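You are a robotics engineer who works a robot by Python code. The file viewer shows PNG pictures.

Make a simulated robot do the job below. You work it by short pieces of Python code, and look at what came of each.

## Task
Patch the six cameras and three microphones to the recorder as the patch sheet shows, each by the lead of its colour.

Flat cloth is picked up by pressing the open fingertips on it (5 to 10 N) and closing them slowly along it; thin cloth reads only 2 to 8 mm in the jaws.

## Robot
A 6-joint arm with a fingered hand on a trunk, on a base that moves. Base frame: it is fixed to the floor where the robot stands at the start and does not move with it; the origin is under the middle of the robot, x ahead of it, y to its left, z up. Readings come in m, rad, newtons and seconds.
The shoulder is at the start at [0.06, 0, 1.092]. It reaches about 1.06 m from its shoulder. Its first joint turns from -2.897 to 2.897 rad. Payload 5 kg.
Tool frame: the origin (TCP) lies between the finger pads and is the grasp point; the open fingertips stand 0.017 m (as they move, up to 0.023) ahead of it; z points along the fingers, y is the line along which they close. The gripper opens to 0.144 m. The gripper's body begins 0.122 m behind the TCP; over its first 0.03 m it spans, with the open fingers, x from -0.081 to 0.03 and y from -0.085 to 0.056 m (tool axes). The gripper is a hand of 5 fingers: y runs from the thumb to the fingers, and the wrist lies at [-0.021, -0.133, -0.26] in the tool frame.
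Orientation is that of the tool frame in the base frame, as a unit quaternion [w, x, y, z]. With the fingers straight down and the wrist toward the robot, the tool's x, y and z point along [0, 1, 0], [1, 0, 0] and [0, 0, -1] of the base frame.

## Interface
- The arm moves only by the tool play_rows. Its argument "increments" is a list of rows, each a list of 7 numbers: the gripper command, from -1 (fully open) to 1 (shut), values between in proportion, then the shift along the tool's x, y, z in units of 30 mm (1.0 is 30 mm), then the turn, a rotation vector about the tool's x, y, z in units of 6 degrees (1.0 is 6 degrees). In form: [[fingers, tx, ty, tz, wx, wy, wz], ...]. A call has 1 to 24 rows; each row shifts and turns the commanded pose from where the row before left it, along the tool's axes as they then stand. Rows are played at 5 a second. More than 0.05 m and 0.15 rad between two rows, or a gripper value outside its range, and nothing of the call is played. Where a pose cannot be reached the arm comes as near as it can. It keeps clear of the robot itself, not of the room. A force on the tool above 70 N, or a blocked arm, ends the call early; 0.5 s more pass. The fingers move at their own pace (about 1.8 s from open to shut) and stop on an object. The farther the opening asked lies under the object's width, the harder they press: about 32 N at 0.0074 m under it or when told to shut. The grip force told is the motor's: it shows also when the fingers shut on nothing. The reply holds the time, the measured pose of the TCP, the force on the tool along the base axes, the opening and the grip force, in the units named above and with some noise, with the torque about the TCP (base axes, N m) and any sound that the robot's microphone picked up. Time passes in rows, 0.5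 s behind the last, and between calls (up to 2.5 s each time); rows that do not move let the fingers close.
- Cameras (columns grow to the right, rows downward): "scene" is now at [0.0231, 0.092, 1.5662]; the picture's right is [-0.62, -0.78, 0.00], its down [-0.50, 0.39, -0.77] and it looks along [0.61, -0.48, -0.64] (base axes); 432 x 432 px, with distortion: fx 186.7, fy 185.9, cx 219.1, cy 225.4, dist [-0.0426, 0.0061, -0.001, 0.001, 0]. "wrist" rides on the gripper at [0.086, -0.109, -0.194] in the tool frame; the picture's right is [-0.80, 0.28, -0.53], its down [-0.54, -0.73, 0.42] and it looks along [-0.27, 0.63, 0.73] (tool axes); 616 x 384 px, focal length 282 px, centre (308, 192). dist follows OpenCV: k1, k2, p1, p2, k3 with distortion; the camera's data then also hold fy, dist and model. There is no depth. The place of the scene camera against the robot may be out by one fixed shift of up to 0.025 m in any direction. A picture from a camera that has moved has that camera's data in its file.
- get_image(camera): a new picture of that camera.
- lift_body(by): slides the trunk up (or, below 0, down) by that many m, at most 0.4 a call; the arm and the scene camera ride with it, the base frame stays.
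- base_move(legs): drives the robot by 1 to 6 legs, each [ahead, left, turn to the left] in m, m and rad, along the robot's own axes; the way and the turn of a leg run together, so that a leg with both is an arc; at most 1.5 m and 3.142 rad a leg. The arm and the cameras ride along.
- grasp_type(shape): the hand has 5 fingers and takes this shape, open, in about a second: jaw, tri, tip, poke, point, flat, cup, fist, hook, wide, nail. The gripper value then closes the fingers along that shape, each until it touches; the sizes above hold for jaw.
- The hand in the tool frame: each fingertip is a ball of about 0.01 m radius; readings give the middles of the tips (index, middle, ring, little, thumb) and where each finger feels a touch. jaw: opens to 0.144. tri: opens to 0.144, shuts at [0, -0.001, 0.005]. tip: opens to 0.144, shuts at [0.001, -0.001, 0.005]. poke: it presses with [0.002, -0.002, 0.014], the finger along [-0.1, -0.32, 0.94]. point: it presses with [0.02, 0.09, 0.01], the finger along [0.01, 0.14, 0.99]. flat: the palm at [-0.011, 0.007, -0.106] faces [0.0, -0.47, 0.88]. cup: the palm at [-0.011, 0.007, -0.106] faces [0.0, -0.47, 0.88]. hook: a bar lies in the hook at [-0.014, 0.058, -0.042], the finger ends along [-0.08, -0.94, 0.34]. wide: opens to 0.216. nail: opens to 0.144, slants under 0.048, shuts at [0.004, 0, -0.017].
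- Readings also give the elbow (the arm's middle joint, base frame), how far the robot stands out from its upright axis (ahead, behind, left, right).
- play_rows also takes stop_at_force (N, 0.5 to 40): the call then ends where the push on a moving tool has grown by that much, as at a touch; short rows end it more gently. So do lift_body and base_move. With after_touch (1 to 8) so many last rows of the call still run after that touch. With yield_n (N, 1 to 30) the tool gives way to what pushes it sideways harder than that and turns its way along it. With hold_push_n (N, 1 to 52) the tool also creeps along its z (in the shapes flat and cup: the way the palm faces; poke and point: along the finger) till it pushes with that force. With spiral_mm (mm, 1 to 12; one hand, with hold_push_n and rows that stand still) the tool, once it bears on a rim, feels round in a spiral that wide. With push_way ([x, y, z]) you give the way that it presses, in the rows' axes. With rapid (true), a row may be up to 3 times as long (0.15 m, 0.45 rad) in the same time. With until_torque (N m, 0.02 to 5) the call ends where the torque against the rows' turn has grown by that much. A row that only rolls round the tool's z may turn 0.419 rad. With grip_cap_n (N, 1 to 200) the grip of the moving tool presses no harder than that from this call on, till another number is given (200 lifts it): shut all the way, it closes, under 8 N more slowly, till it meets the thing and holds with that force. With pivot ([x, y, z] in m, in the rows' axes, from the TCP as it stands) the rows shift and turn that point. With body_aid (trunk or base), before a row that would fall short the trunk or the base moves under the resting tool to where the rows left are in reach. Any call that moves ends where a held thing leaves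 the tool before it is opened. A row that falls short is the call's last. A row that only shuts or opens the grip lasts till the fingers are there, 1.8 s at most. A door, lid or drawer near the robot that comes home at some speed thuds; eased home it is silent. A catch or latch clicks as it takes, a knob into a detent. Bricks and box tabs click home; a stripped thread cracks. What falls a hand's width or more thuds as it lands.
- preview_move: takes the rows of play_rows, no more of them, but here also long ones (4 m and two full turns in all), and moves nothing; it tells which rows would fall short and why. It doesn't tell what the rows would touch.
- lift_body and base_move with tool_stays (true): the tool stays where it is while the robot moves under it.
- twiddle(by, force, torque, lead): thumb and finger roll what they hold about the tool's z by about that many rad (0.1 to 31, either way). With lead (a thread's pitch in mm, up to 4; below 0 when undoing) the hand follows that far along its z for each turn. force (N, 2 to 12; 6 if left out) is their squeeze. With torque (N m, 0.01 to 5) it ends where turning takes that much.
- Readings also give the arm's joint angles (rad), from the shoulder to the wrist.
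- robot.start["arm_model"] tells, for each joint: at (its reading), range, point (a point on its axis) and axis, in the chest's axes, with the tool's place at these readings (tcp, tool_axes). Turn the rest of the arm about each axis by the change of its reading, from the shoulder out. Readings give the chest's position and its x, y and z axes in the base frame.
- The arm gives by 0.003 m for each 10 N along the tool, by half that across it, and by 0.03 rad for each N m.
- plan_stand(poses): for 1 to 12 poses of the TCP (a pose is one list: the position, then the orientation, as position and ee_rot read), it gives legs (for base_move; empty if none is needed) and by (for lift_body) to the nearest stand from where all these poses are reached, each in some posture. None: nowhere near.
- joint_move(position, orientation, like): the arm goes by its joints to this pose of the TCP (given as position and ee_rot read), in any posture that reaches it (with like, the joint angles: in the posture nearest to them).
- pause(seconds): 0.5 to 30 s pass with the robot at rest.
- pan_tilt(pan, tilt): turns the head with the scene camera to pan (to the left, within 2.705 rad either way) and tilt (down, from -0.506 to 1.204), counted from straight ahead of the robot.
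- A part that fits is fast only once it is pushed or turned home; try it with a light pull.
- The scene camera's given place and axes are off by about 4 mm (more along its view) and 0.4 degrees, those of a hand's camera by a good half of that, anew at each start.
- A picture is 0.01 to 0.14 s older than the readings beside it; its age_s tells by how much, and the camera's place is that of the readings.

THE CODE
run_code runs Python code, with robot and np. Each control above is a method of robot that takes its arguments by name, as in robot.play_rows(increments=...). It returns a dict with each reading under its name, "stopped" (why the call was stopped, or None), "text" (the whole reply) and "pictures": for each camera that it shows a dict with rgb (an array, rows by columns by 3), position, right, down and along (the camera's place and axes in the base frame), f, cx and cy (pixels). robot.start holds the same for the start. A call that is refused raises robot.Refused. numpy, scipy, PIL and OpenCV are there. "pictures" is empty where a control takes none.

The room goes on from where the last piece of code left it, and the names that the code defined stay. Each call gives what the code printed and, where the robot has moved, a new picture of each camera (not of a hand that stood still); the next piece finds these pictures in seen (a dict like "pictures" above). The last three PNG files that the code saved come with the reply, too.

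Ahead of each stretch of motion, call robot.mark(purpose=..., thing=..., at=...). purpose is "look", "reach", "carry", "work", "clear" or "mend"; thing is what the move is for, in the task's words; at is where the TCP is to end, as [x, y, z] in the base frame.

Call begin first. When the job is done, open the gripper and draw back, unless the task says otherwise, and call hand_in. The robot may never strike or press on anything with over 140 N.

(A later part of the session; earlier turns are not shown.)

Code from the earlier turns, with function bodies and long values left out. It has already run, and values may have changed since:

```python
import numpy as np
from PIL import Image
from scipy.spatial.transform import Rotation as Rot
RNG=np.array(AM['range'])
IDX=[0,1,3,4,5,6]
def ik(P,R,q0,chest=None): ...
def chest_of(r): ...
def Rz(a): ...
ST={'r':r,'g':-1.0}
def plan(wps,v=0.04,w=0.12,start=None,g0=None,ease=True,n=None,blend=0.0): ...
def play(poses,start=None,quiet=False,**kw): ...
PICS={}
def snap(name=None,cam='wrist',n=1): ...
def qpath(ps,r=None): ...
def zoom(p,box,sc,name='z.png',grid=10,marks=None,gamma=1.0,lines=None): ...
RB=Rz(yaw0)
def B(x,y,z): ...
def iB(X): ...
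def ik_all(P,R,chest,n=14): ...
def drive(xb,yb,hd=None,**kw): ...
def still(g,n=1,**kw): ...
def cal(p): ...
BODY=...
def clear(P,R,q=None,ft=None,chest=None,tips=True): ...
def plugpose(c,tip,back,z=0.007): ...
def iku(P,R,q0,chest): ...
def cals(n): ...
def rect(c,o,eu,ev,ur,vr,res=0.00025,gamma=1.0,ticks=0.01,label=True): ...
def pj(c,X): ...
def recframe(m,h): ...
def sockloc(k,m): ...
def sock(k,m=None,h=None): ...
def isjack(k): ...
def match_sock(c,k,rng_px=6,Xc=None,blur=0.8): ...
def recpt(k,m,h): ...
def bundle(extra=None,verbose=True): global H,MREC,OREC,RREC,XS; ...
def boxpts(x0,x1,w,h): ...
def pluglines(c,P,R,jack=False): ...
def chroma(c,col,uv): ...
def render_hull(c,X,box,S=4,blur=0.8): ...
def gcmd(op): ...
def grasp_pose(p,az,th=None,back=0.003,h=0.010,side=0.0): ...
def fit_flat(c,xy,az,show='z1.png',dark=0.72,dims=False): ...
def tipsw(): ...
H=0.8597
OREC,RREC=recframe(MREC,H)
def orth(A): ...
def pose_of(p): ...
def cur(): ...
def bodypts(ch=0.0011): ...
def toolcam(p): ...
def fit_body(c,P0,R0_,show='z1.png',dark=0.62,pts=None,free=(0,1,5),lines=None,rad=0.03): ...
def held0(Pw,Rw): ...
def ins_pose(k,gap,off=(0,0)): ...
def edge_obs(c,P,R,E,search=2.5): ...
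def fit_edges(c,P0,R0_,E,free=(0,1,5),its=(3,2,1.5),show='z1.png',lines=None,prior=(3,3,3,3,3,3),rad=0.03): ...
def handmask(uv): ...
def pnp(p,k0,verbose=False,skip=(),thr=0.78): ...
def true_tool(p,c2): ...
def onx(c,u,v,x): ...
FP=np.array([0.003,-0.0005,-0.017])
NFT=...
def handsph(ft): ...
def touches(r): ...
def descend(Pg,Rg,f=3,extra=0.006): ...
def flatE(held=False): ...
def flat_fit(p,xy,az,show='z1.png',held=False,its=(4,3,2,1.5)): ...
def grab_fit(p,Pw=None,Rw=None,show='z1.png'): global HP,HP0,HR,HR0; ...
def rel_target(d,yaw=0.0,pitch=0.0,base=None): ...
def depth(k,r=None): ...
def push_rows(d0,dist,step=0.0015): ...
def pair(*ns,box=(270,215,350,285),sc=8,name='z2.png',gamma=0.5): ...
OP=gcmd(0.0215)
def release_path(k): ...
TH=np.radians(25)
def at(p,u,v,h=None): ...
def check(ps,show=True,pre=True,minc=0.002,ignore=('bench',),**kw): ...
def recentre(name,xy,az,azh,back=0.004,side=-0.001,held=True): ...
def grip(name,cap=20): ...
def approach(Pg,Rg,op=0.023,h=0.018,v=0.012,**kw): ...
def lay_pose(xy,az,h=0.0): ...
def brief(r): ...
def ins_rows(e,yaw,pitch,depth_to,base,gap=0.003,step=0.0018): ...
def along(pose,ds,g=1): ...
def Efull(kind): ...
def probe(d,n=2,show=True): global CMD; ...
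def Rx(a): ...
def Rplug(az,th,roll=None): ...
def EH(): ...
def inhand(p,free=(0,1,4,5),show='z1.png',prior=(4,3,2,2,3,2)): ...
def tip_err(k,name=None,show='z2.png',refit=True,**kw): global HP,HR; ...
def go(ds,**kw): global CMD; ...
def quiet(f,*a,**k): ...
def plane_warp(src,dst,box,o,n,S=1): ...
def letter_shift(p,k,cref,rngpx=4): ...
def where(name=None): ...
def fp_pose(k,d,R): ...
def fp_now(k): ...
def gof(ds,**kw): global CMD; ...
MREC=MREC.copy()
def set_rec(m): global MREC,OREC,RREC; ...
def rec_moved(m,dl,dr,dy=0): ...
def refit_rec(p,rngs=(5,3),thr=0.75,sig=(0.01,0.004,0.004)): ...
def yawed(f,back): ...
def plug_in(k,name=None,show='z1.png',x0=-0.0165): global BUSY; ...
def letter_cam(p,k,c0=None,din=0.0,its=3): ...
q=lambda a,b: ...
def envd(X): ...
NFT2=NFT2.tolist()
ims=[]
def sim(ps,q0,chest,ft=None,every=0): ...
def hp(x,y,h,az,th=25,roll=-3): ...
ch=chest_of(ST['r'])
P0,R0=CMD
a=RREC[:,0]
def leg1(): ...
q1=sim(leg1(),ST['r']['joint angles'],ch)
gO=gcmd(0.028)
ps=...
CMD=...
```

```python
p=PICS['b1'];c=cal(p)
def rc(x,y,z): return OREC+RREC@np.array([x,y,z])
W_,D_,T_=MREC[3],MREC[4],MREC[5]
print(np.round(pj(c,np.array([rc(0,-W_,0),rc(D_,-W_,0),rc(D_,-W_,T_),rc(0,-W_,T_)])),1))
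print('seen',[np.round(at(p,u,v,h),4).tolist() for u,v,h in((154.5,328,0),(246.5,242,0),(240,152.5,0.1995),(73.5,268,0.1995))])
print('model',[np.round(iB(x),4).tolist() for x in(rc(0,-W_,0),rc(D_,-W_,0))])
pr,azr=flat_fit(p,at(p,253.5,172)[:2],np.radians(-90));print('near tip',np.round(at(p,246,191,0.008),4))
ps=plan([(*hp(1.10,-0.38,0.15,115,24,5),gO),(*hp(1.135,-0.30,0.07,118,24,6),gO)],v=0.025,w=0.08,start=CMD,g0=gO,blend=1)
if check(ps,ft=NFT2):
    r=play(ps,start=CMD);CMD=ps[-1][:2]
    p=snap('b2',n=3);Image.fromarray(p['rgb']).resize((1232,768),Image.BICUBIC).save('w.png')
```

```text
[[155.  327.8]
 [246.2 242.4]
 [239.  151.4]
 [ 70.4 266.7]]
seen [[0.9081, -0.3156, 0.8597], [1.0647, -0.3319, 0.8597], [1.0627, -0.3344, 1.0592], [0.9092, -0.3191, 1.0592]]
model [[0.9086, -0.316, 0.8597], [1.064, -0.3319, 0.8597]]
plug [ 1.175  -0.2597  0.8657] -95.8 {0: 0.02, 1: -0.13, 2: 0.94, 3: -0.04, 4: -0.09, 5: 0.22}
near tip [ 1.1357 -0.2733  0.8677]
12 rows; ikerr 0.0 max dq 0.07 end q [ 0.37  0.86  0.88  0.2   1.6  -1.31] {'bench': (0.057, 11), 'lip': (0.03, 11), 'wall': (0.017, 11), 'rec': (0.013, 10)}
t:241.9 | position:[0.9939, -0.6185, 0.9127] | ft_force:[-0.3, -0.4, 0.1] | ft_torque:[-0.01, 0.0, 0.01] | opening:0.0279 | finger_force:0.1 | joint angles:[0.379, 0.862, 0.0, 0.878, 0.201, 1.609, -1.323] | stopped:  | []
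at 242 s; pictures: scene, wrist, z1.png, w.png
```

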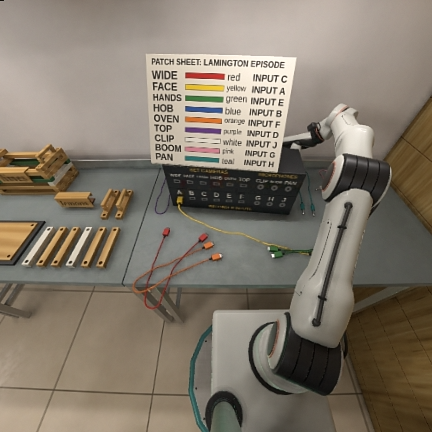

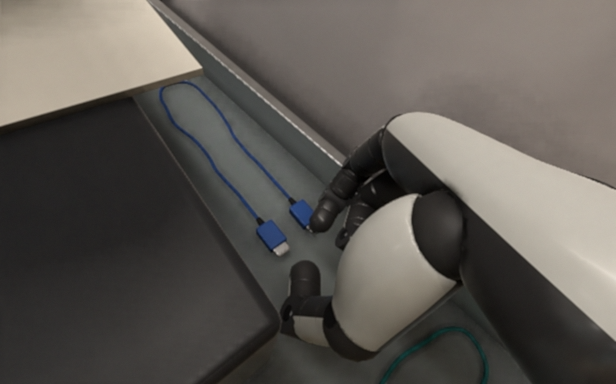

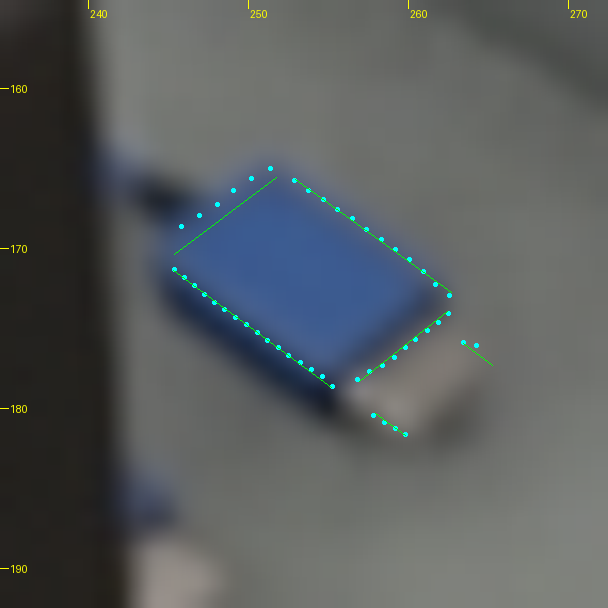

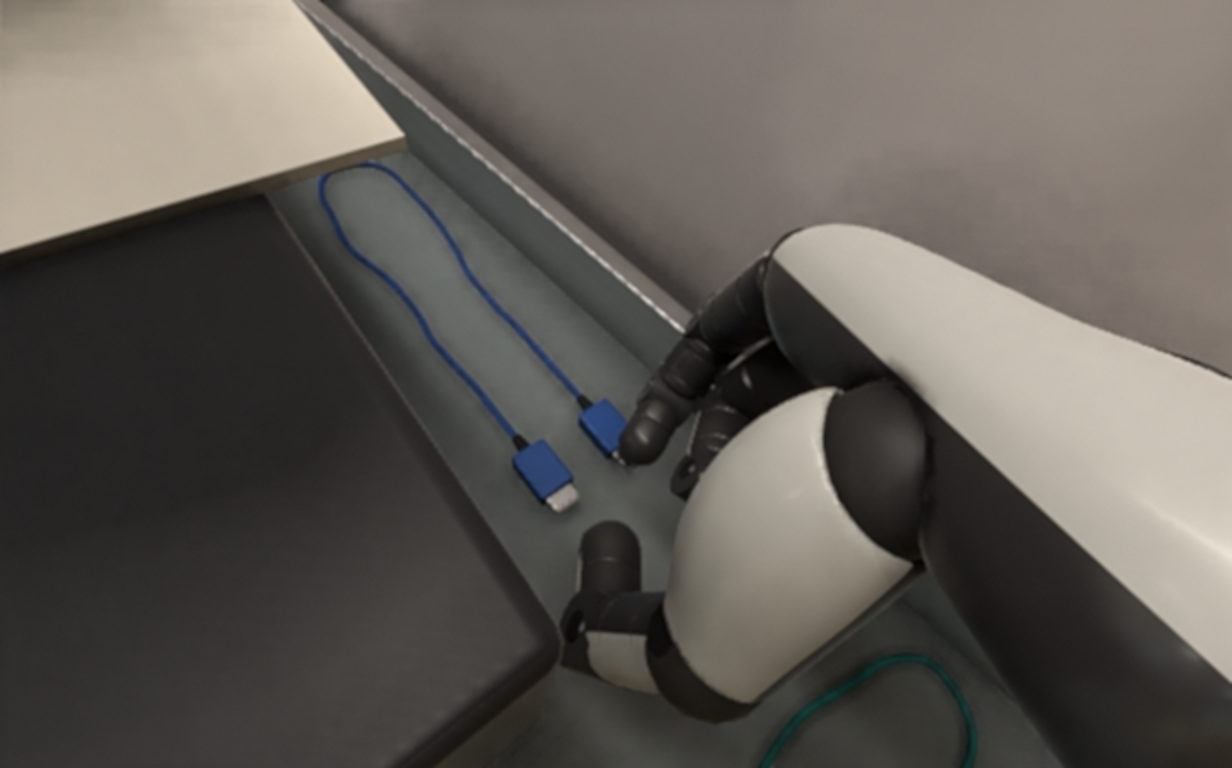

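```python
p=PICS['b2'];c=cal(p)
ER=[((12,9.7,5.75),(-12,9.7,5.75),14),((13.6,-7,5.75),(13.6,7,5.75),9),((-13.6,-8,5.75),(-13.6,8,5.75),9),((12,-9.3,5.75),(-12,-9.3,5.75),12),((16,7,2.2),(20.5,7,2.2),4)]
P_,R_,info=fit_edges(c,B(*at(p,271.5,234.5,0.012)[:2],H+0.006),RB@Rz(np.radians(-96)),ER,show='z1.png',its=(4,3,2,1.5),prior=(6,)*6)
pn=iB(P_);an=np.degrees(Rot.from_matrix(RB.T@R_).as_rotvec()[2]);print(np.round(pn,4),an,info)
print('far',np.round(at(p,301.5,213,0.012),4),'lip foot',np.round(at(p,290,149,0),4),np.round(at(p,230,96,0),4),'corner',np.round(at(p,280,322,0.1995),4))
for az in(105,110,115):
  for th in(24,28):
    for roll in(3,6,9):
        P,R=hp(pn[0],pn[1],0.0125,az,th,roll);c_=clear(P,R,ft=NFT2);S=handsph(NFT2);X=P+S[:,:3]@R.T;j=np.argmin(envd(X)['rec']-S[:,3])
        print(az,th,roll,{k:round(v,3) for k,v in c_.items() if v<0.03 and k!='bench'},S[j,:3].round(3))
```

```text
[ 1.1341 -0.2543  0.8657] -95.37679294607987 {0: -0.05, 1: -0.14, 2: 0.75, 3: 0.03, 4: -0.03}
far [ 1.1732 -0.2569  0.8717] lip foot [ 1.2308 -0.1772  0.8597] [ 1.23   -0.0536  0.8597] corner [ 1.0644 -0.3337  1.0592]
105 24 3 {'lip': 0.018, 'rec': -0.003, 'sheet': 0.019} [ 0.027 -0.105 -0.212]
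105 24 6 {'lip': 0.017, 'rec': 0.002, 'sheet': 0.019} [ 0.003 -0.055 -0.038]
105 24 9 {'lip': 0.016, 'rec': 0.003, 'sheet': 0.019} [ 0.003 -0.055 -0.038]
105 28 3 {'lip': 0.018, 'rec': 0.0} [ 0.008 -0.06  -0.1  ]
105 28 6 {'lip': 0.017, 'rec': 0.002, 'sheet': 0.03} [ 0.003 -0.055 -0.038]
105 28 9 {'lip': 0.015, 'rec': 0.003, 'sheet': 0.029} [ 0.003 -0.055 -0.038]
110 24 3 {'lip': 0.012, 'rec': 0.001, 'sheet': 0.026} [ 0.027 -0.105 -0.212]
110 24 6 {'lip': 0.011, 'wall': 0.028, 'rec': 0.004, 'sheet': 0.025} [ 0.003 -0.055 -0.038]
110 24 9 {'lip': 0.009, 'wall': 0.026, 'rec': 0.005, 'sheet': 0.024} [ 0.003 -0.055 -0.038]
110 28 3 {'lip': 0.012, 'rec': 0.001} [ 0.088 -0.115 -0.202]
110 28 6 {'lip': 0.011, 'wall': 0.028, 'rec': 0.005} [ 0.003 -0.055 -0.038]
110 28 9 {'lip': 0.008, 'wall': 0.025, 'rec': 0.006} [ 0.003 -0.055 -0.038]
115 24 3 {'lip': 0.007, 'wall': 0.024, 'rec': 0.001} [ 0.088 -0.115 -0.202]
115 24 6 {'lip': 0.005, 'wall': 0.022, 'rec': 0.007} [ 0.088 -0.115 -0.202]
115 24 9 {'lip': 0.004, 'wall': 0.019, 'rec': 0.008, 'sheet': 0.029} [ 0.003 -0.055 -0.038]
115 28 3 {'lip': 0.006, 'wall': 0.023, 'rec': 0.001} [ 0.088 -0.115 -0.202]
115 28 6 {'lip': 0.005, 'wall': 0.021, 'rec': 0.006} [ 0.088 -0.115 -0.202]
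115 28 9 {'lip': 0.003, 'wall': 0.019, 'rec': 0.009} [ 0.003 -0.055 -0.038]
at 242 s; pictures: z1.png
```

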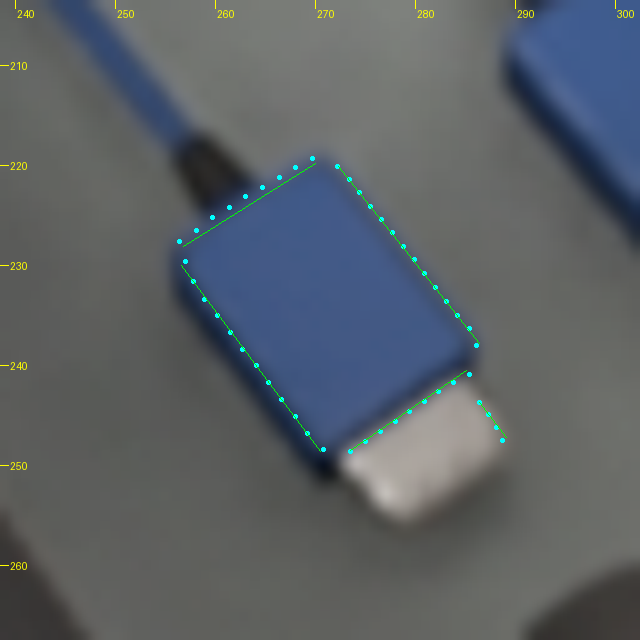

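```python
gO=gcmd(0.030);u=np.array([np.cos(np.radians(84.6)),np.sin(np.radians(84.6))])
def bl(s,h,az=111,roll=5): xy=pn[:2]+u*s+[0.0005,0];return (*hp(xy[0],xy[1],h,az,25,roll),gO)
ps=plan([bl(-0.05,0.035,113,6),bl(-0.047,0.019),bl(-0.035,0.0165),bl(-0.001,0.0165)],v=0.011,w=0.05,start=CMD,g0=ST['g'],blend=0.6)
if check(ps,ft=NFT2):
    r=play(ps,start=CMD,stop_at_force=4);CMD=ps[-1][:2] if not r['stopped'] else cur();touches(r);print(tipsw()-[0,0,H])
    p=snap('b3',n=3);zoom(p,(230,150,390,310),6,'z1.png',gamma=0.6)
```

```text
11 rows; ikerr 0.0 max dq 0.06 end q [ 0.32  0.76  1.19  0.4   1.27 -1.2 ] {'bench': (0.004, 6), 'lip': (0.01, 10), 'wall': (0.019, 0), 'rec': (0.005, 10), 'sheet': (0.032, 10)}
t:246.2 | position:[1.003, -0.585, 0.8608] | ft_force:[-1.4, -1.7, 1.1] | ft_torque:[0.23, -0.11, 0.09] | opening:0.0297 | finger_force:0.1 | joint angles:[0.346, 0.78, 0.0, 1.161, 0.396, 1.311, -1.241] | stopped: stopped in row 11: the force on the tool changed by as much as was ask | []
touch world []
[[ 1.1562 -0.2545  0.0152]
 [ 1.1101 -0.2741  0.0212]]
at 246 s; pictures: scene, wrist, z1.png
```

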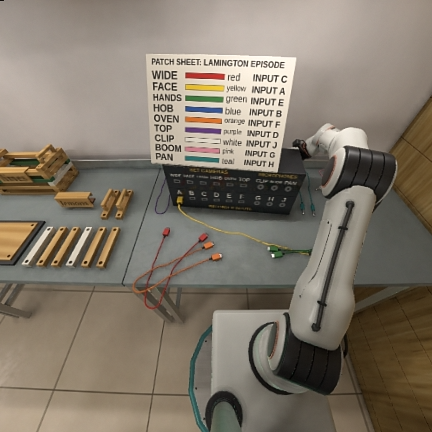

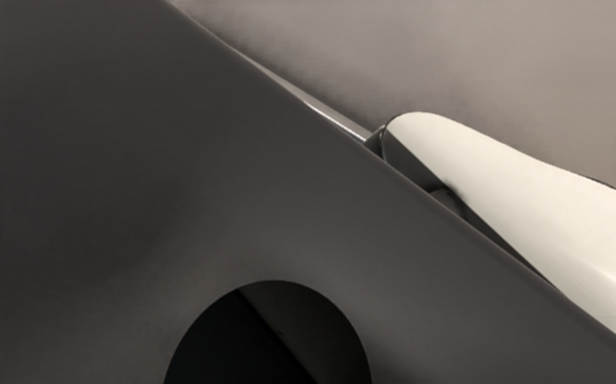

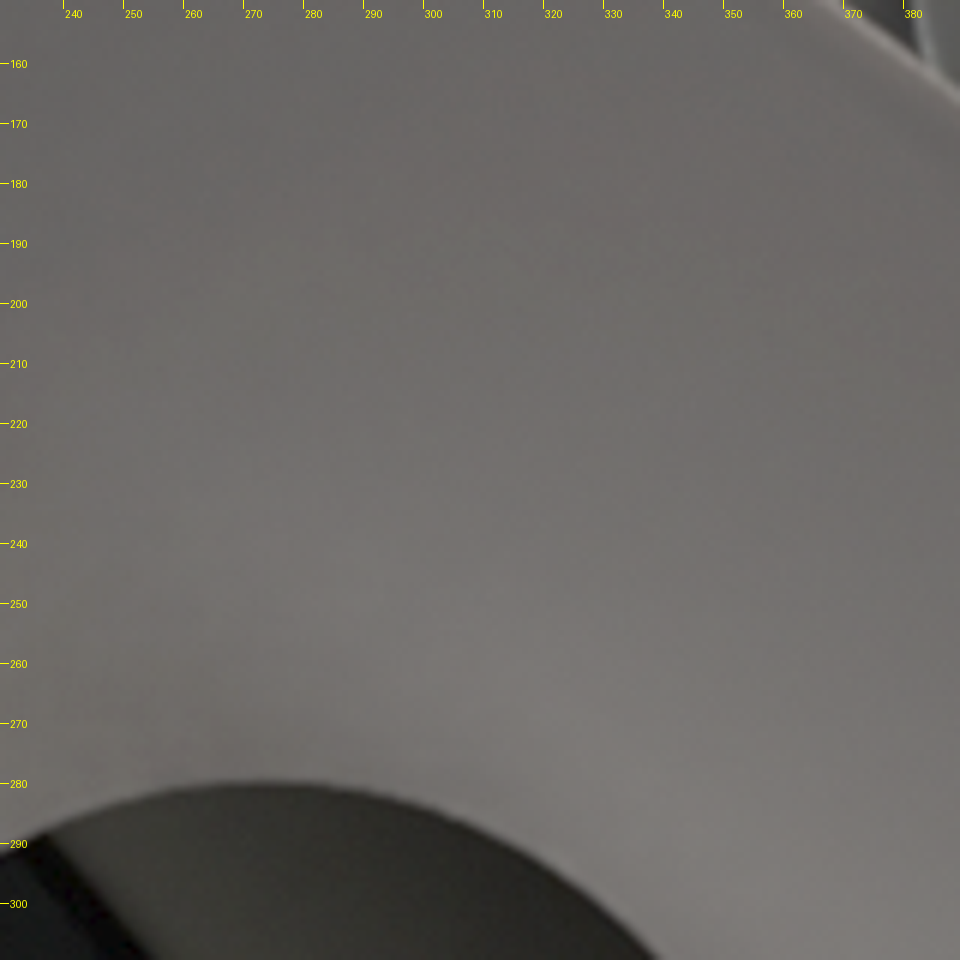

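```python
BODY=[b if b[3]!=0.022 or b[0]<0.08 else (b[0],b[1],b[2],0.029) for b in map(tuple,BODY)]
def nft(op):
    f=np.array(NFT);f[0,1]=op/2+0.011;f[4,1]=-op/2-0.011;return f.tolist()
gW=gcmd(0.046)
ps=plan([(*bl(-0.03,0.03,112,8)[:2],gO),(*hp(1.125,-0.33,0.06,120,22,6),gO),(*hp(1.115,-0.345,0.075,150,8,2),gW),(*hp(1.125,-0.31,0.065,175,1,-1),gW),(*hp(1.133,-0.272,0.045,178,0,-3),gW)],v=0.018,w=0.09,start=CMD,g0=gO,blend=0.8)
ps[0]=(ps[0][0]+[0,0,0.004],ps[0][1],ps[0][2])
robot.mark(purpose='mend',thing='blue lead behind the recorder',at=ps[-1][0].tolist())
if check(ps[1:],ft=nft(0.04),minc=0.001):
    r=play(ps,start=CMD);CMD=ps[-1][:2];print(r['fingertips'])
    p=snap('b4',n=3);Image.fromarray(p['rgb']).resize((1232,768),Image.BICUBIC).save('w.png')
```

```text
20 rows; ikerr 0.0 max dq 0.11 end q [ 0.29  1.11  0.46 -0.06  2.14 -2.52] {'bench': (0.015, 0), 'lip': (0.011, 0), 'wall': (0.024, 6), 'rec': (0.002, 0), 'sheet': (0.028, 19)}
t:250.8 | position:[1.0057, -0.5959, 0.8861] | ft_force:[-0.5, -0.6, -0.1] | ft_torque:[0.01, 0.02, 0.0] | opening:0.0433 | finger_force:0.0 | joint angles:[0.293, 1.11, 0.0, 0.464, -0.077, 2.138, -2.505] | stopped:  | []
[[0.0027, 0.0334, -0.0162], [-0.0124, -0.006, -0.0671], [-0.0349, -0.0098, -0.0792], [-0.052, -0.0116, -0.0887], [0.0018, -0.034, -0.0181]]
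at 251 s; pictures: scene, wrist, w.png
```

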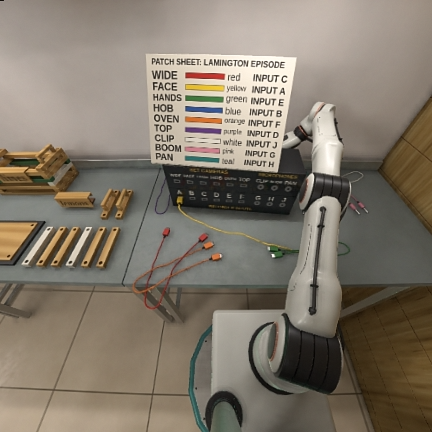

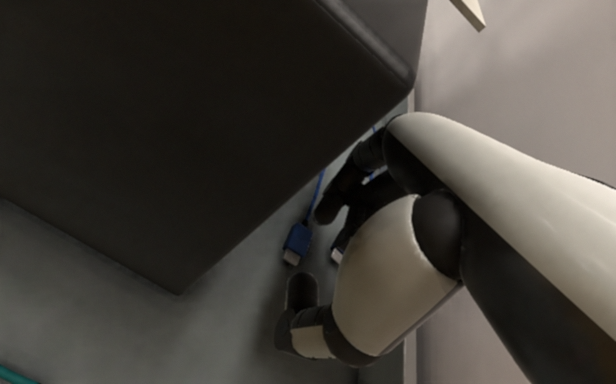

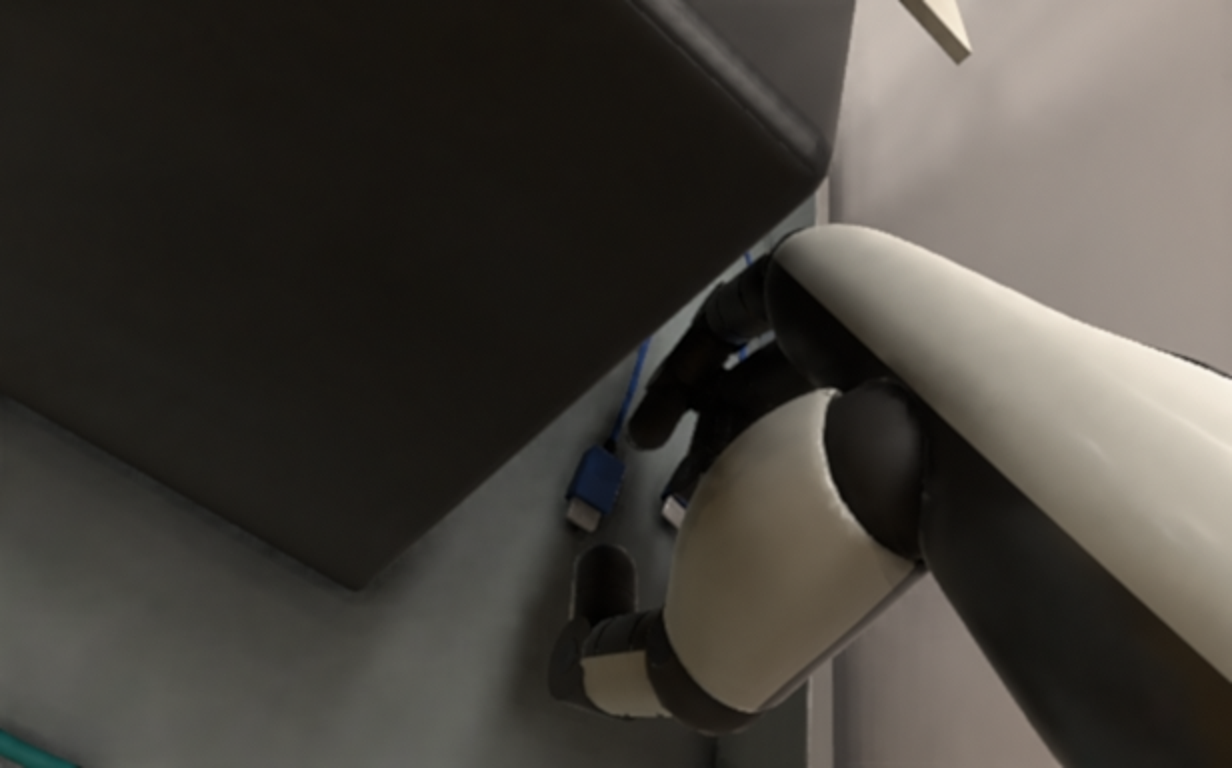

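```python
p=snap('b4',n=8);c=cal(p)
P_,R_,info=fit_edges(c,B(*at(p,298,238,0.012)[:2],H+0.006),RB@Rz(np.radians(-96)),ER[:4],show='z1.png',its=(4,3,2,1.5),prior=(6,)*6)
pn=iB(P_);an=np.degrees(Rot.from_matrix(RB.T@R_).as_rotvec()[2]);print(np.round(pn,4),an,info,'far tip',np.round(at(p,336,256,0.008),4))
uh=np.array([np.cos(np.radians(an)),np.sin(np.radians(an))]);xy=pn[:2]+uh*0.0045;azb=an+270
Pg,Rg=hp(xy[0],xy[1],0.0165,azb,0,-3)
ps=plan([(Pg+[0,0,0.014],Rg,gW),(Pg+[0,0,0.002],Rg,gW)],v=0.01,start=CMD,g0=gW)
if check(ps,ft=ST['r']['fingertips']) and abs(an+96)<15:
    r=play(ps,start=CMD,stop_at_force=3);CMD=ps[-1][:2] if not r['stopped'] else cur();touches(r);print(tipsw()-[0,0,H])
    r=still(1.0,4,grip_cap_n=3);touches(r)
    p=snap('b5',n=4);zoom(p,(260,190,360,300),8,'z2.png',gamma=0.45)
```

```text
[ 1.1336 -0.2543  0.8657] -95.25262781168972 {1: -0.02, 2: 1.04, 3: 0.03} far tip [ 1.1802 -0.2475  0.8677]
5 rows; ikerr 0.0 max dq 0.08 end q [ 0.28  1.02  0.7   0.06  1.92 -2.43] {'bench': (0.007, 4), 'lip': (0.024, 4), 'wall': (0.03, 4), 'rec': (0.016, 3), 'sheet': (0.028, 0)}
t:252.5 | position:[1.0092, -0.5839, 0.862] | ft_force:[0.8, 1.0, 3.4] | ft_torque:[0.06, 0.0, 0.01] | opening:0.0437 | finger_force:0.0 | joint angles:[0.283, 1.018, 0.0, 0.695, 0.054, 1.913, -2.419] | stopped:  | ['touch: [[0.0033, 0.0271, -0.006], -, -, -, -]']
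touch world [[1.1361, -0.2325, 0.0093], None, None, None, None]
[[ 1.1379 -0.2255  0.0193]
 [ 1.1322 -0.2927  0.0186]]
t:254.2 | position:[1.0096, -0.5847, 0.8629] | ft_force:[0.1, 1.7, 5.6] | mean force:[0.51, 1.77, 4.68] | ft_torque:[0.0, 0.01, -0.01] | opening:0.0291 | finger_force:3.5 | joint angles:[0.283, 1.018, 0.0, 0.693, 0.054, 1.913, -2.417] | stopped:  | ['touch: [[0.0009, 0.0142, -0.0064], -, -, -, [-0.0024, -0.0199, -0.0077]]']
touch world [[1.1378, -0.2463, 0.0101], None, None, None, [1.1377, -0.2805, 0.0102]]
at 254 s; pictures: scene, wrist, z1.png, z2.png
```

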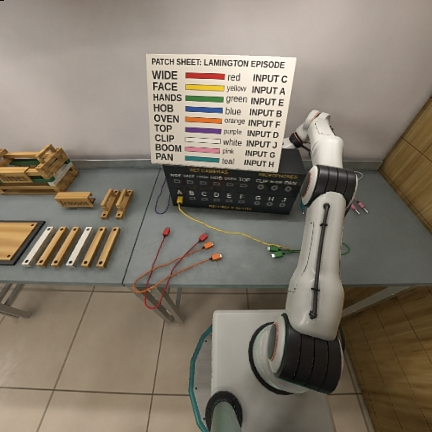

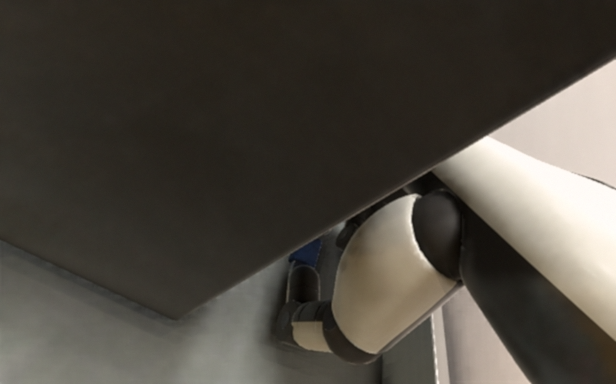

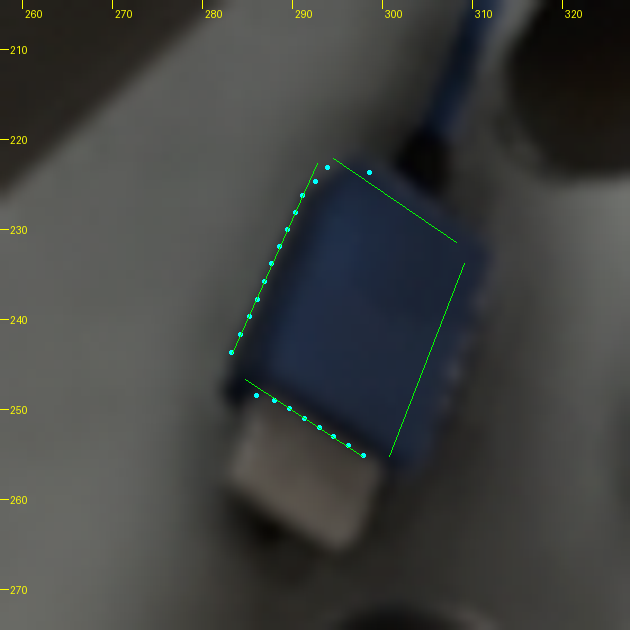

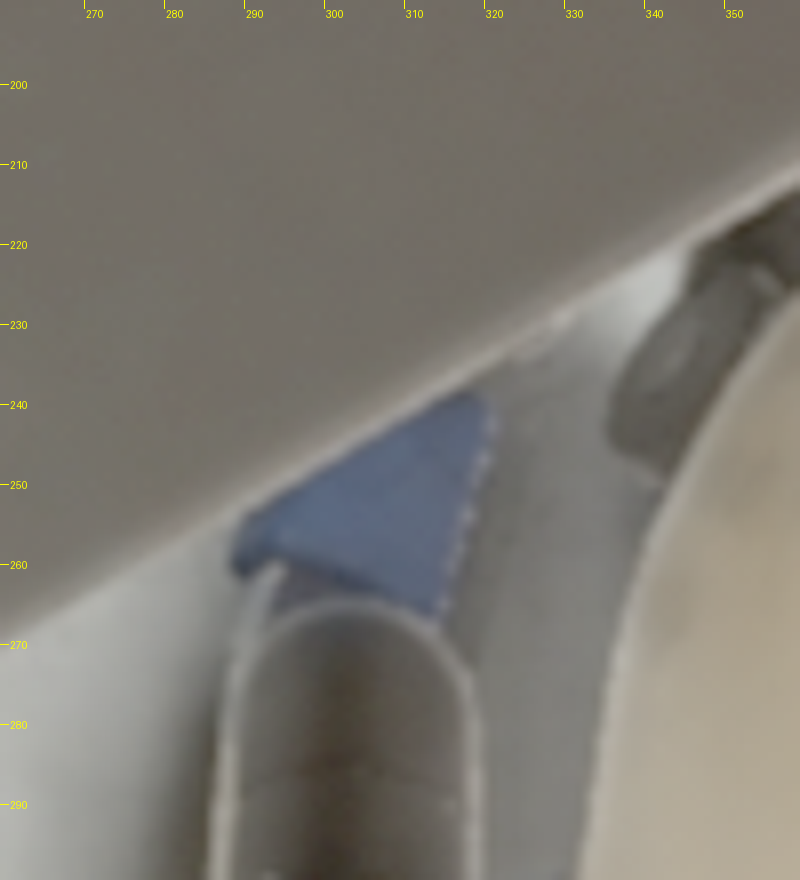

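```python
p=PICS['b2'];print('teal',[np.round(at(p,u_,v_,0.002)[:2],3).tolist() for u_,v_ in((382,382),(410,350),(440,331),(470,334),(485,365))])
P0,R0=CMD;fp=iB(P0+R0@FP);print(np.round(fp,4))
Pe,Re=hp(1.130,-0.338,fp[2]-H+0.0012,182,0,-3)
ps=[(P0+[0,0,0.0012],R0,1)]+plan([(Pe,Re,1)],v=0.014,start=(P0+[0,0,0.0012],R0),g0=1)
robot.mark(purpose='carry',thing='blue lead, out from behind the recorder',at=Pe.tolist())
if check(ps,ft=ST['r']['fingertips']):
    r=play(ps,start=CMD);CMD=ps[-1][:2];touches(r)
    p=snap('b6',n=4);Image.fromarray((255*(p['rgb']/255.)**0.6).astype(np.uint8)).resize((1232,768),Image.BICUBIC).save('w.png')
```

```text
teal [[1.12, -0.411], [1.157, -0.415], [1.191, -0.426], [1.21, -0.448], [1.197, -0.47]]
[ 1.1332 -0.2588  0.8782]
9 rows; ikerr 0.0096 max dq 0.18 end q [ 0.37  1.29  0.21 -0.2   2.35 -2.72] {'bench': (0.008, 0), 'lip': (0.025, 0), 'wall': (0.03, 0), 'rec': (0.001, 5), 'sheet': (0.041, 0)}
would fall short: row 6, 7, 8 (row 6: the arm is stretched; short by 0.005 m and 0.017 rad; no clear posture reaches the last pose from here; it does with the base 0.1 m ahead and 0.0 to the left; it does with the tool turned by [-0.14, -0.506, -0.035] rad about the base axes; with body_aid the robot looks for a place from which the rows are in reach)
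fingertips at the last pose, as now bent (base frame): [[0.984, -0.636, 0.877], [0.992, -0.67, 0.929], [1.012, -0.68, 0.94], [1.027, -0.686, 0.949], [0.972, -0.685, 0.876]]
NOT OK
at 254 s; pictures: scene, wrist
```

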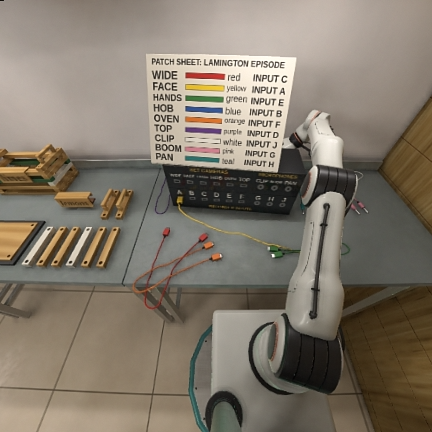

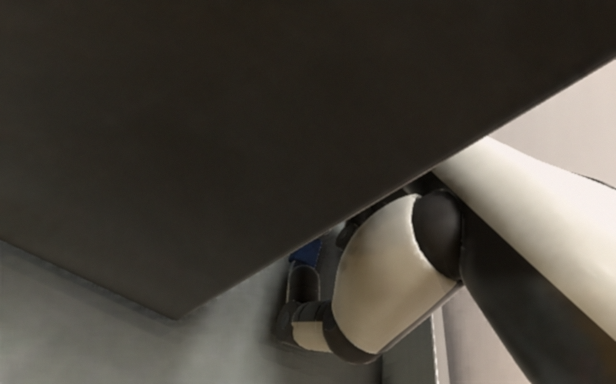

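```python
for az_,th_,x_ in((175,0,1.128),(175,-4,1.132),(175,-7,1.134),(175,-4,1.12)):
    Pe,Re=hp(x_,-0.338,fp[2]-H+0.0012,az_,th_,-3)
    ps=[(P0+[0,0,0.0012],R0,1)]+plan([(Pe,Re,1)],v=0.014,start=(P0+[0,0,0.0012],R0),g0=1)
    if check(ps,ft=ST['r']['fingertips'],minc=0.008) and qpath(ps)[-1,3]>0.4: break
else: ps=None
if ps:
    robot.mark(purpose='carry',thing='blue lead, out from behind the recorder',at=Pe.tolist())
    r=play(ps,start=CMD);CMD=ps[-1][:2];touches(r)
    p=snap('b6',n=4);Image.fromarray((255*(p['rgb']/255.)**0.6).astype(np.uint8)).resize((1232,768),Image.BICUBIC).save('w.png')
```

```text
9 rows; ikerr 0.0 max dq 0.08 end q [ 0.38  1.23  0.31 -0.11  2.23 -2.58] {'bench': (0.008, 0), 'lip': (0.025, 0), 'wall': (0.03, 0), 'rec': (0.016, 0), 'sheet': (0.041, 0)}
9 rows; ikerr 0.0 max dq 0.02 end q [ 0.39  1.08  0.58  0.02  2.   -2.57] {'bench': (0.008, 0), 'lip': (0.025, 0), 'wall': (0.03, 0), 'rec': (0.016, 0), 'sheet': (0.041, 0)}
t:256.4 | position:[0.9846, -0.6587, 0.8619] | ft_force:[-0.1, 0.5, 3.4] | ft_torque:[0.06, -0.02, -0.01] | opening:0.0205 | finger_force:3.1 | joint angles:[0.391, 1.073, 0.0, 0.592, 0.017, 1.993, -2.557] | stopped:  | ['touch: [[0.0014, 0.0112, -0.007], -, -, -, [-0.0028, -0.0155, -0.0067]]']
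touch world [[1.1345, -0.3273, 0.0096], None, None, None, [1.1361, -0.3542, 0.0084]]
at 256 s; pictures: scene, wrist, w.png
```

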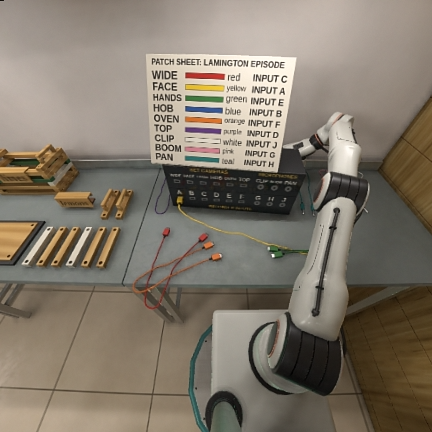

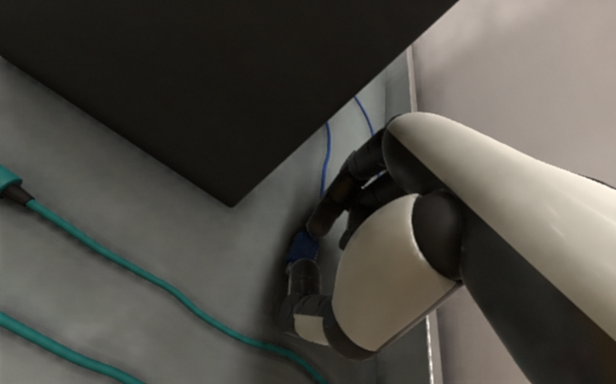

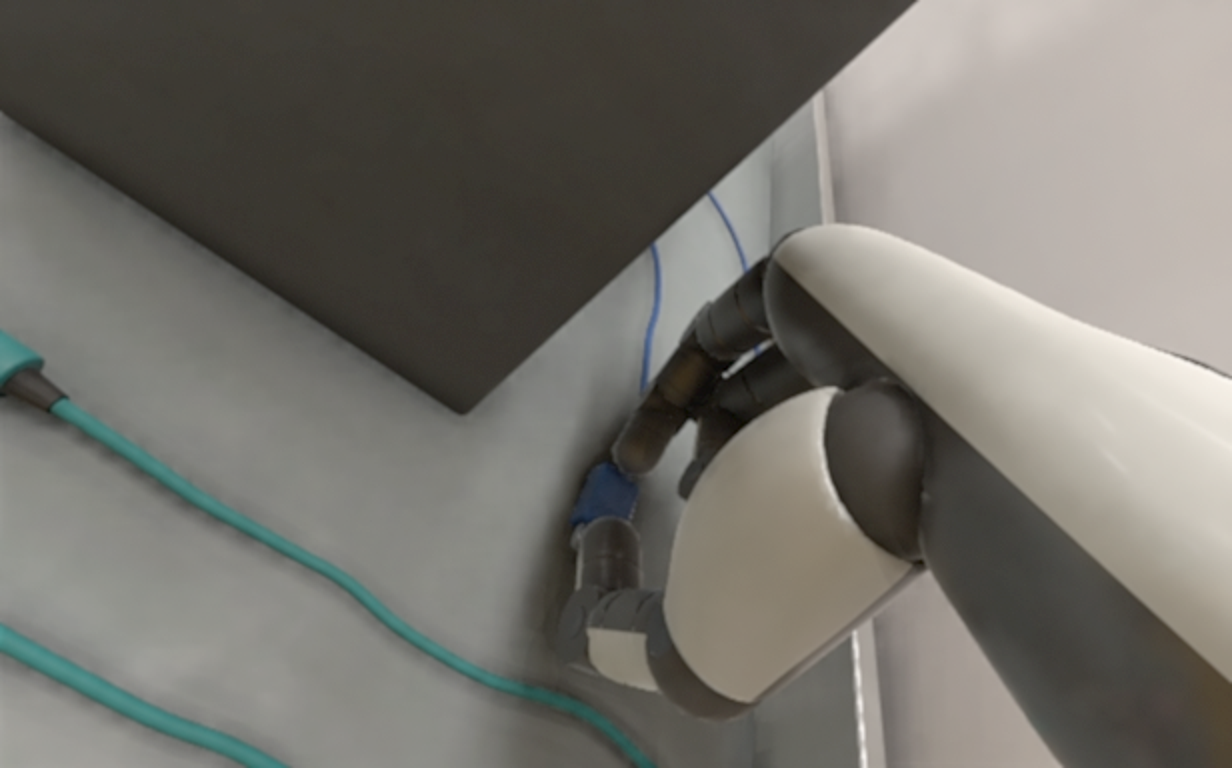

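```python
hh=fp[2]-H+0.002;gO=gcmd(0.030)
w0=hp(1.131,-0.348,hh,177,-6,-3);w1=hp(1.130,-0.357,hh,179,-8,-3);g4=gcmd(0.038)
ps=[(*w0,1),(*w1,1),(*w1,g4),(w1[0]+[0,0,0.006],w1[1],g4)]
ps+=plan([(*hp(1.128,-0.36,0.05,172,-6,-3),g4),(*hp(1.122,-0.365,0.06,135,10,-2),gO),(*hp(1.130,-0.362,0.042,95,27,-2),gO)],v=0.02,w=0.1,start=ps[-1][:2],g0=g4,blend=0.8)
robot.mark(purpose='reach',thing='blue lead, near plug',at=ps[-1][0].tolist())
if check(ps,ft=nft(0.035),minc=0.004):
    r=play(ps,start=CMD);CMD=ps[-1][:2]
    p=snap('b7',n=5);Image.fromarray((255*(p['rgb']/255.)**0.7).astype(np.uint8)).resize((1232,768),Image.BICUBIC).save('w.png')
```

```text
22 rows; ikerr 0.0 max dq 0.1 end q [ 0.49  0.67  1.33  0.62  1.11 -1.22] {'bench': (0.009, 0), 'lip': (0.033, 18), 'wall': (0.031, 11), 'rec': (0.024, 1)}
t:262.2 | position:[0.9732, -0.6768, 0.8833] | ft_force:[0.6, 0.5, -0.4] | ft_torque:[0.02, -0.02, -0.02] | opening:0.03 | finger_force:0.1 | joint angles:[0.496, 0.663, 0.0, 1.335, 0.613, 1.096, -1.206] | stopped:  | []
at 262 s; pictures: scene, wrist, w.png
```

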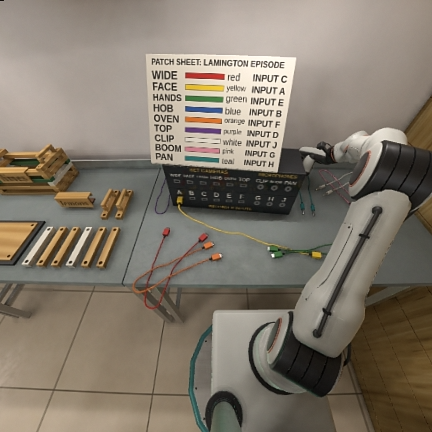

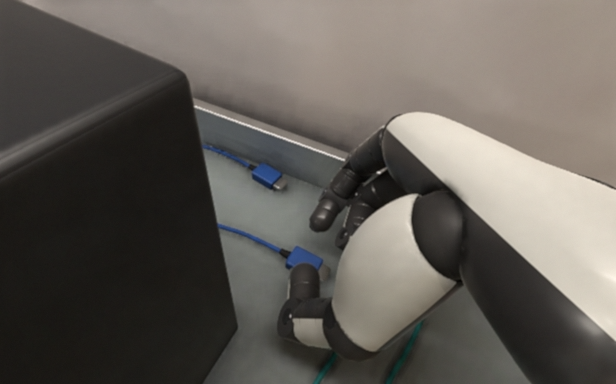

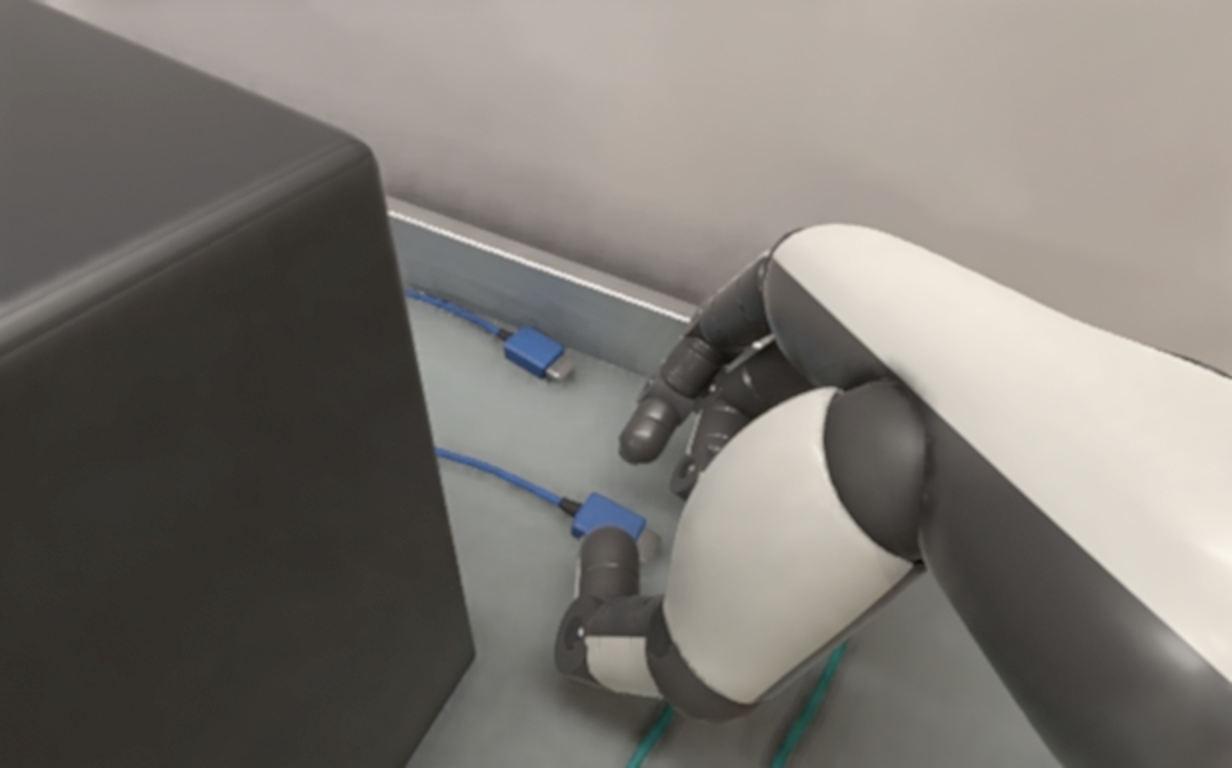

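```python
p=PICS['b7'];c=cal(p)
P_,R_,info=fit_edges(c,B(*at(p,304.5,258,0.012)[:2],H+0.006),RB@Rz(np.radians(-100)),[ER[0],((-13.6,-8,5.75),(-13.6,8,5.75),9),((13.6,2,5.75),(13.6,8,5.75),4)],show='z1.png',its=(4,3,2,1.5),prior=(6,)*6)
pn=iB(P_);an=np.degrees(Rot.from_matrix(RB.T@R_).as_rotvec()[2]);print(np.round(pn,4),an,info)
def pinch(Pg,Rg,g=None,cap=20,shut=5,press=0.0035,op1=0.019):
    """from a hover: down to the bench, nearly close, press, shut"""
    global CMD
    g=ST['g'] if g is None else g;g1=gcmd(op1);z=CMD[0][2]-Pg[2]
    ps=[]
    if z>0.016: ps=plan([(Pg+[0,0,0.013],Rg,g)],v=0.008,w=0.06,start=CMD,g0=ST['g'],ease=False)
    ps+=[(Pg+[0,0,h],Rg,g) for h in(0.008,0.003,0.0)]+[(Pg-[0,0,0.001],Rg,g1),(Pg-[0,0,0.0025],Rg,g1),(Pg-[0,0,press],Rg,g1)]
    r=play(ps,start=CMD,stop_at_force=9,grip_cap_n=cap,quiet=True);CMD=ps[-1][:2]
    if r['stopped']: CMD=cur();brief(r);touches(r);print(tipsw()-[0,0,H]);return False
    r=still(1.0,shut);touches(r);print('tips',(tipsw()-[0,0,H])[:,2],'tool',r['fingertips'][0],r['fingertips'][4]);return True
azh=max(an+180,88);xy=pn[:2]-0.003*np.array([np.cos(np.radians(an)),np.sin(np.radians(an))])
Pg,Rg=hp(xy[0],xy[1],0.0125,azh,27,-3)
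if check([(Pg+[0,0,0.013],Rg,gO),(Pg,Rg,gO)],ft=nft(0.03),minc=0.004):
    pinch(Pg,Rg);p=snap('b8',n=4);zoom(p,(260,200,360,290),8,'z2.png',gamma=0.6)
```

```text
[ 1.1296 -0.3598  0.8657] -96.57783724604433 {0: -0.01, 1: 0.14, 2: -0.44}
2 rows; ikerr 0.0 max dq 0.17 end q [ 0.48  0.63  1.48  0.78  0.91 -1.2 ] {'bench': (0.001, 1), 'lip': (0.032, 1), 'wall': (0.053, 1), 'rec': (0.007, 1)}
t:265.8 | position:[0.9762, -0.6717, 0.8539] | ft_force:[-1.0, -0.3, 7.5] | mean force:[-1.88, 0.02, 6.63] | ft_torque:[0.03, 0.1, 0.01] | opening:0.0144 | finger_force:19.8 | joint angles:[0.48, 0.621, 0.0, 1.489, 0.777, 0.89, -1.19] | stopped:  | ['touch: [[0.0029, 0.0081, -0.014], -, -, -, [0.0013, -0.0139, -0.0135]]']
touch world [[1.1384, -0.3571, 0.0084], None, None, None, [1.1164, -0.3574, 0.0062]]
tips [0.0117 0.0126] tool [0.0036, 0.0147, -0.0164] [0.0046, -0.0206, -0.0189]
at 266 s; pictures: scene, wrist, z1.png, z2.png
```

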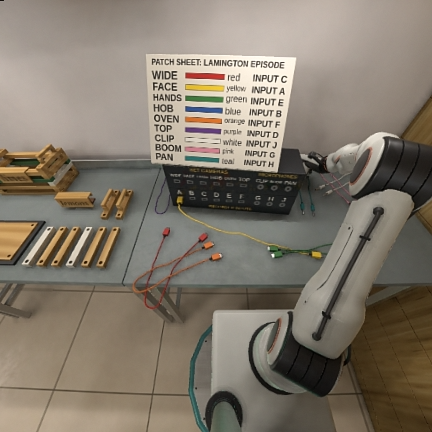

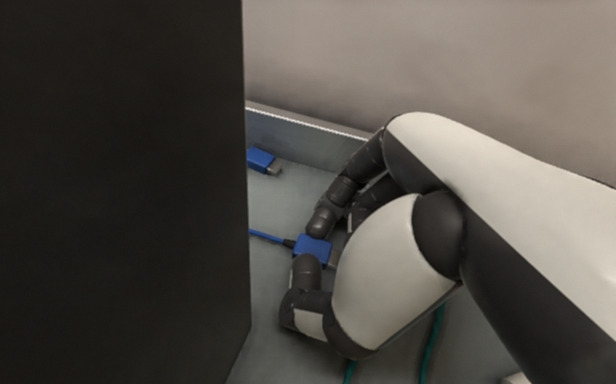

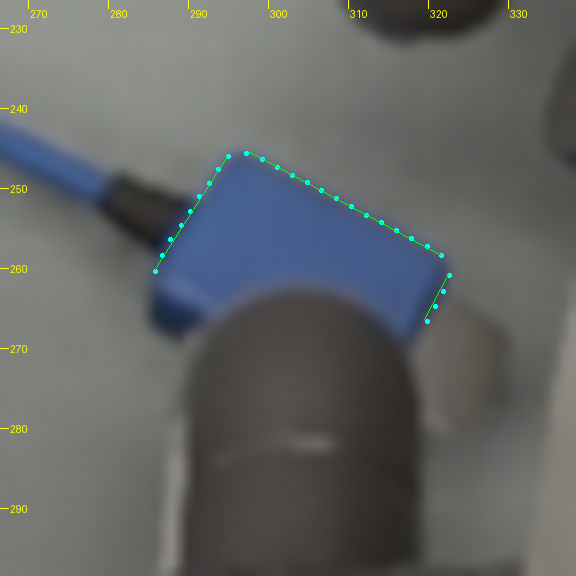

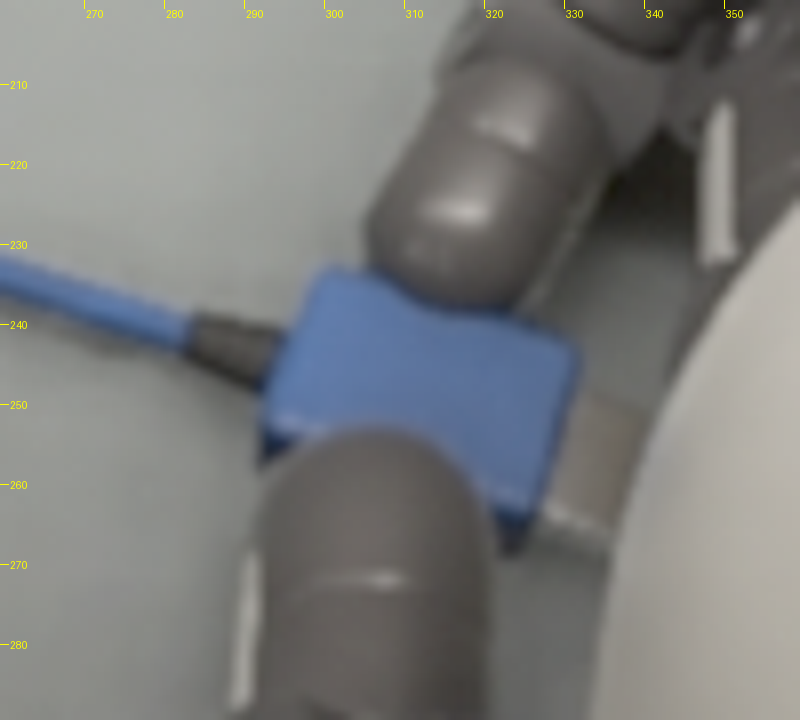

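```python
P0,R0=CMD
ps=[(P0+[0,0,0.006],R0,1),(P0+[0,0,0.015],R0,1)]
ps+=plan([(*hp(1.13,-0.38,0.08,90,27,-3),1),(*hp(1.12,-0.41,0.26,92,25,-15),1),(*hp(1.05,-0.41,0.46,92,25,-35),1),(*hp(0.98,-0.42,0.58,92,25,-40),1),(*hp(0.83,-0.40,0.60,95,25,-25),1)],v=0.035,w=0.09,start=ps[-1][:2],g0=1,blend=1.5)
robot.mark(purpose='carry',thing='blue lead to the front of the recorder',at=ps[-1][0].tolist())
print(np.round(qpath(ps)[::3],2))
if check(ps,ft=ST['r']['fingertips'],minc=0.005):
    r=play(ps,start=CMD);CMD=ps[-1][:2]
    s_=snap('sb1',cam='scene',n=2);zoom(s_,(150,0,432,300),4,'z1.png',gamma=0.7)
```

```text
[[ 0.48  0.62  0.    1.48  0.78  0.91 -1.2   0.  ]
 [ 0.51  0.6   0.    1.38  0.65  1.04 -1.14  0.  ]
 [ 0.55  0.52  0.    1.29  0.61  1.17 -1.17  0.  ]
 [ 0.6   0.44  0.    1.21  0.62  1.28 -1.2   0.  ]
 [ 0.66  0.3   0.    1.24  0.74  1.33 -1.29  0.  ]
 [ 0.74  0.2   0.    1.22  0.84  1.4  -1.34  0.  ]
 [ 0.83  0.16  0.    1.09  0.82  1.54 -1.29  0.  ]
 [ 0.95  0.11  0.    0.97  0.62  1.87 -1.26  0.  ]
 [ 1.06  0.09  0.    0.89  0.43  2.19 -1.34  0.  ]]
25 rows; ikerr 0.0 max dq 0.14 end q [ 1.06  0.09  0.89  0.43  2.19 -1.34] {'bench': (0.005, 0), 'lip': (0.032, 0), 'wall': (0.053, 3), 'rec': (0.008, 0)}
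t:272.4 | position:[0.6841, -0.6145, 1.4447] | ft_force:[0.2, 0.5, 0.2] | ft_torque:[-0.04, 0.02, 0.01] | opening:0.0138 | finger_force:8.4 | joint angles:[1.04, 0.059, 0.0, 0.92, 0.422, 2.154, -1.328] | stopped:  | ['touch: [[0.0049, 0.0074, -0.0153], -, -, -, [0.0035, -0.0123, -0.0177]]']
at 273 s; pictures: scene, wrist, z1.png
```

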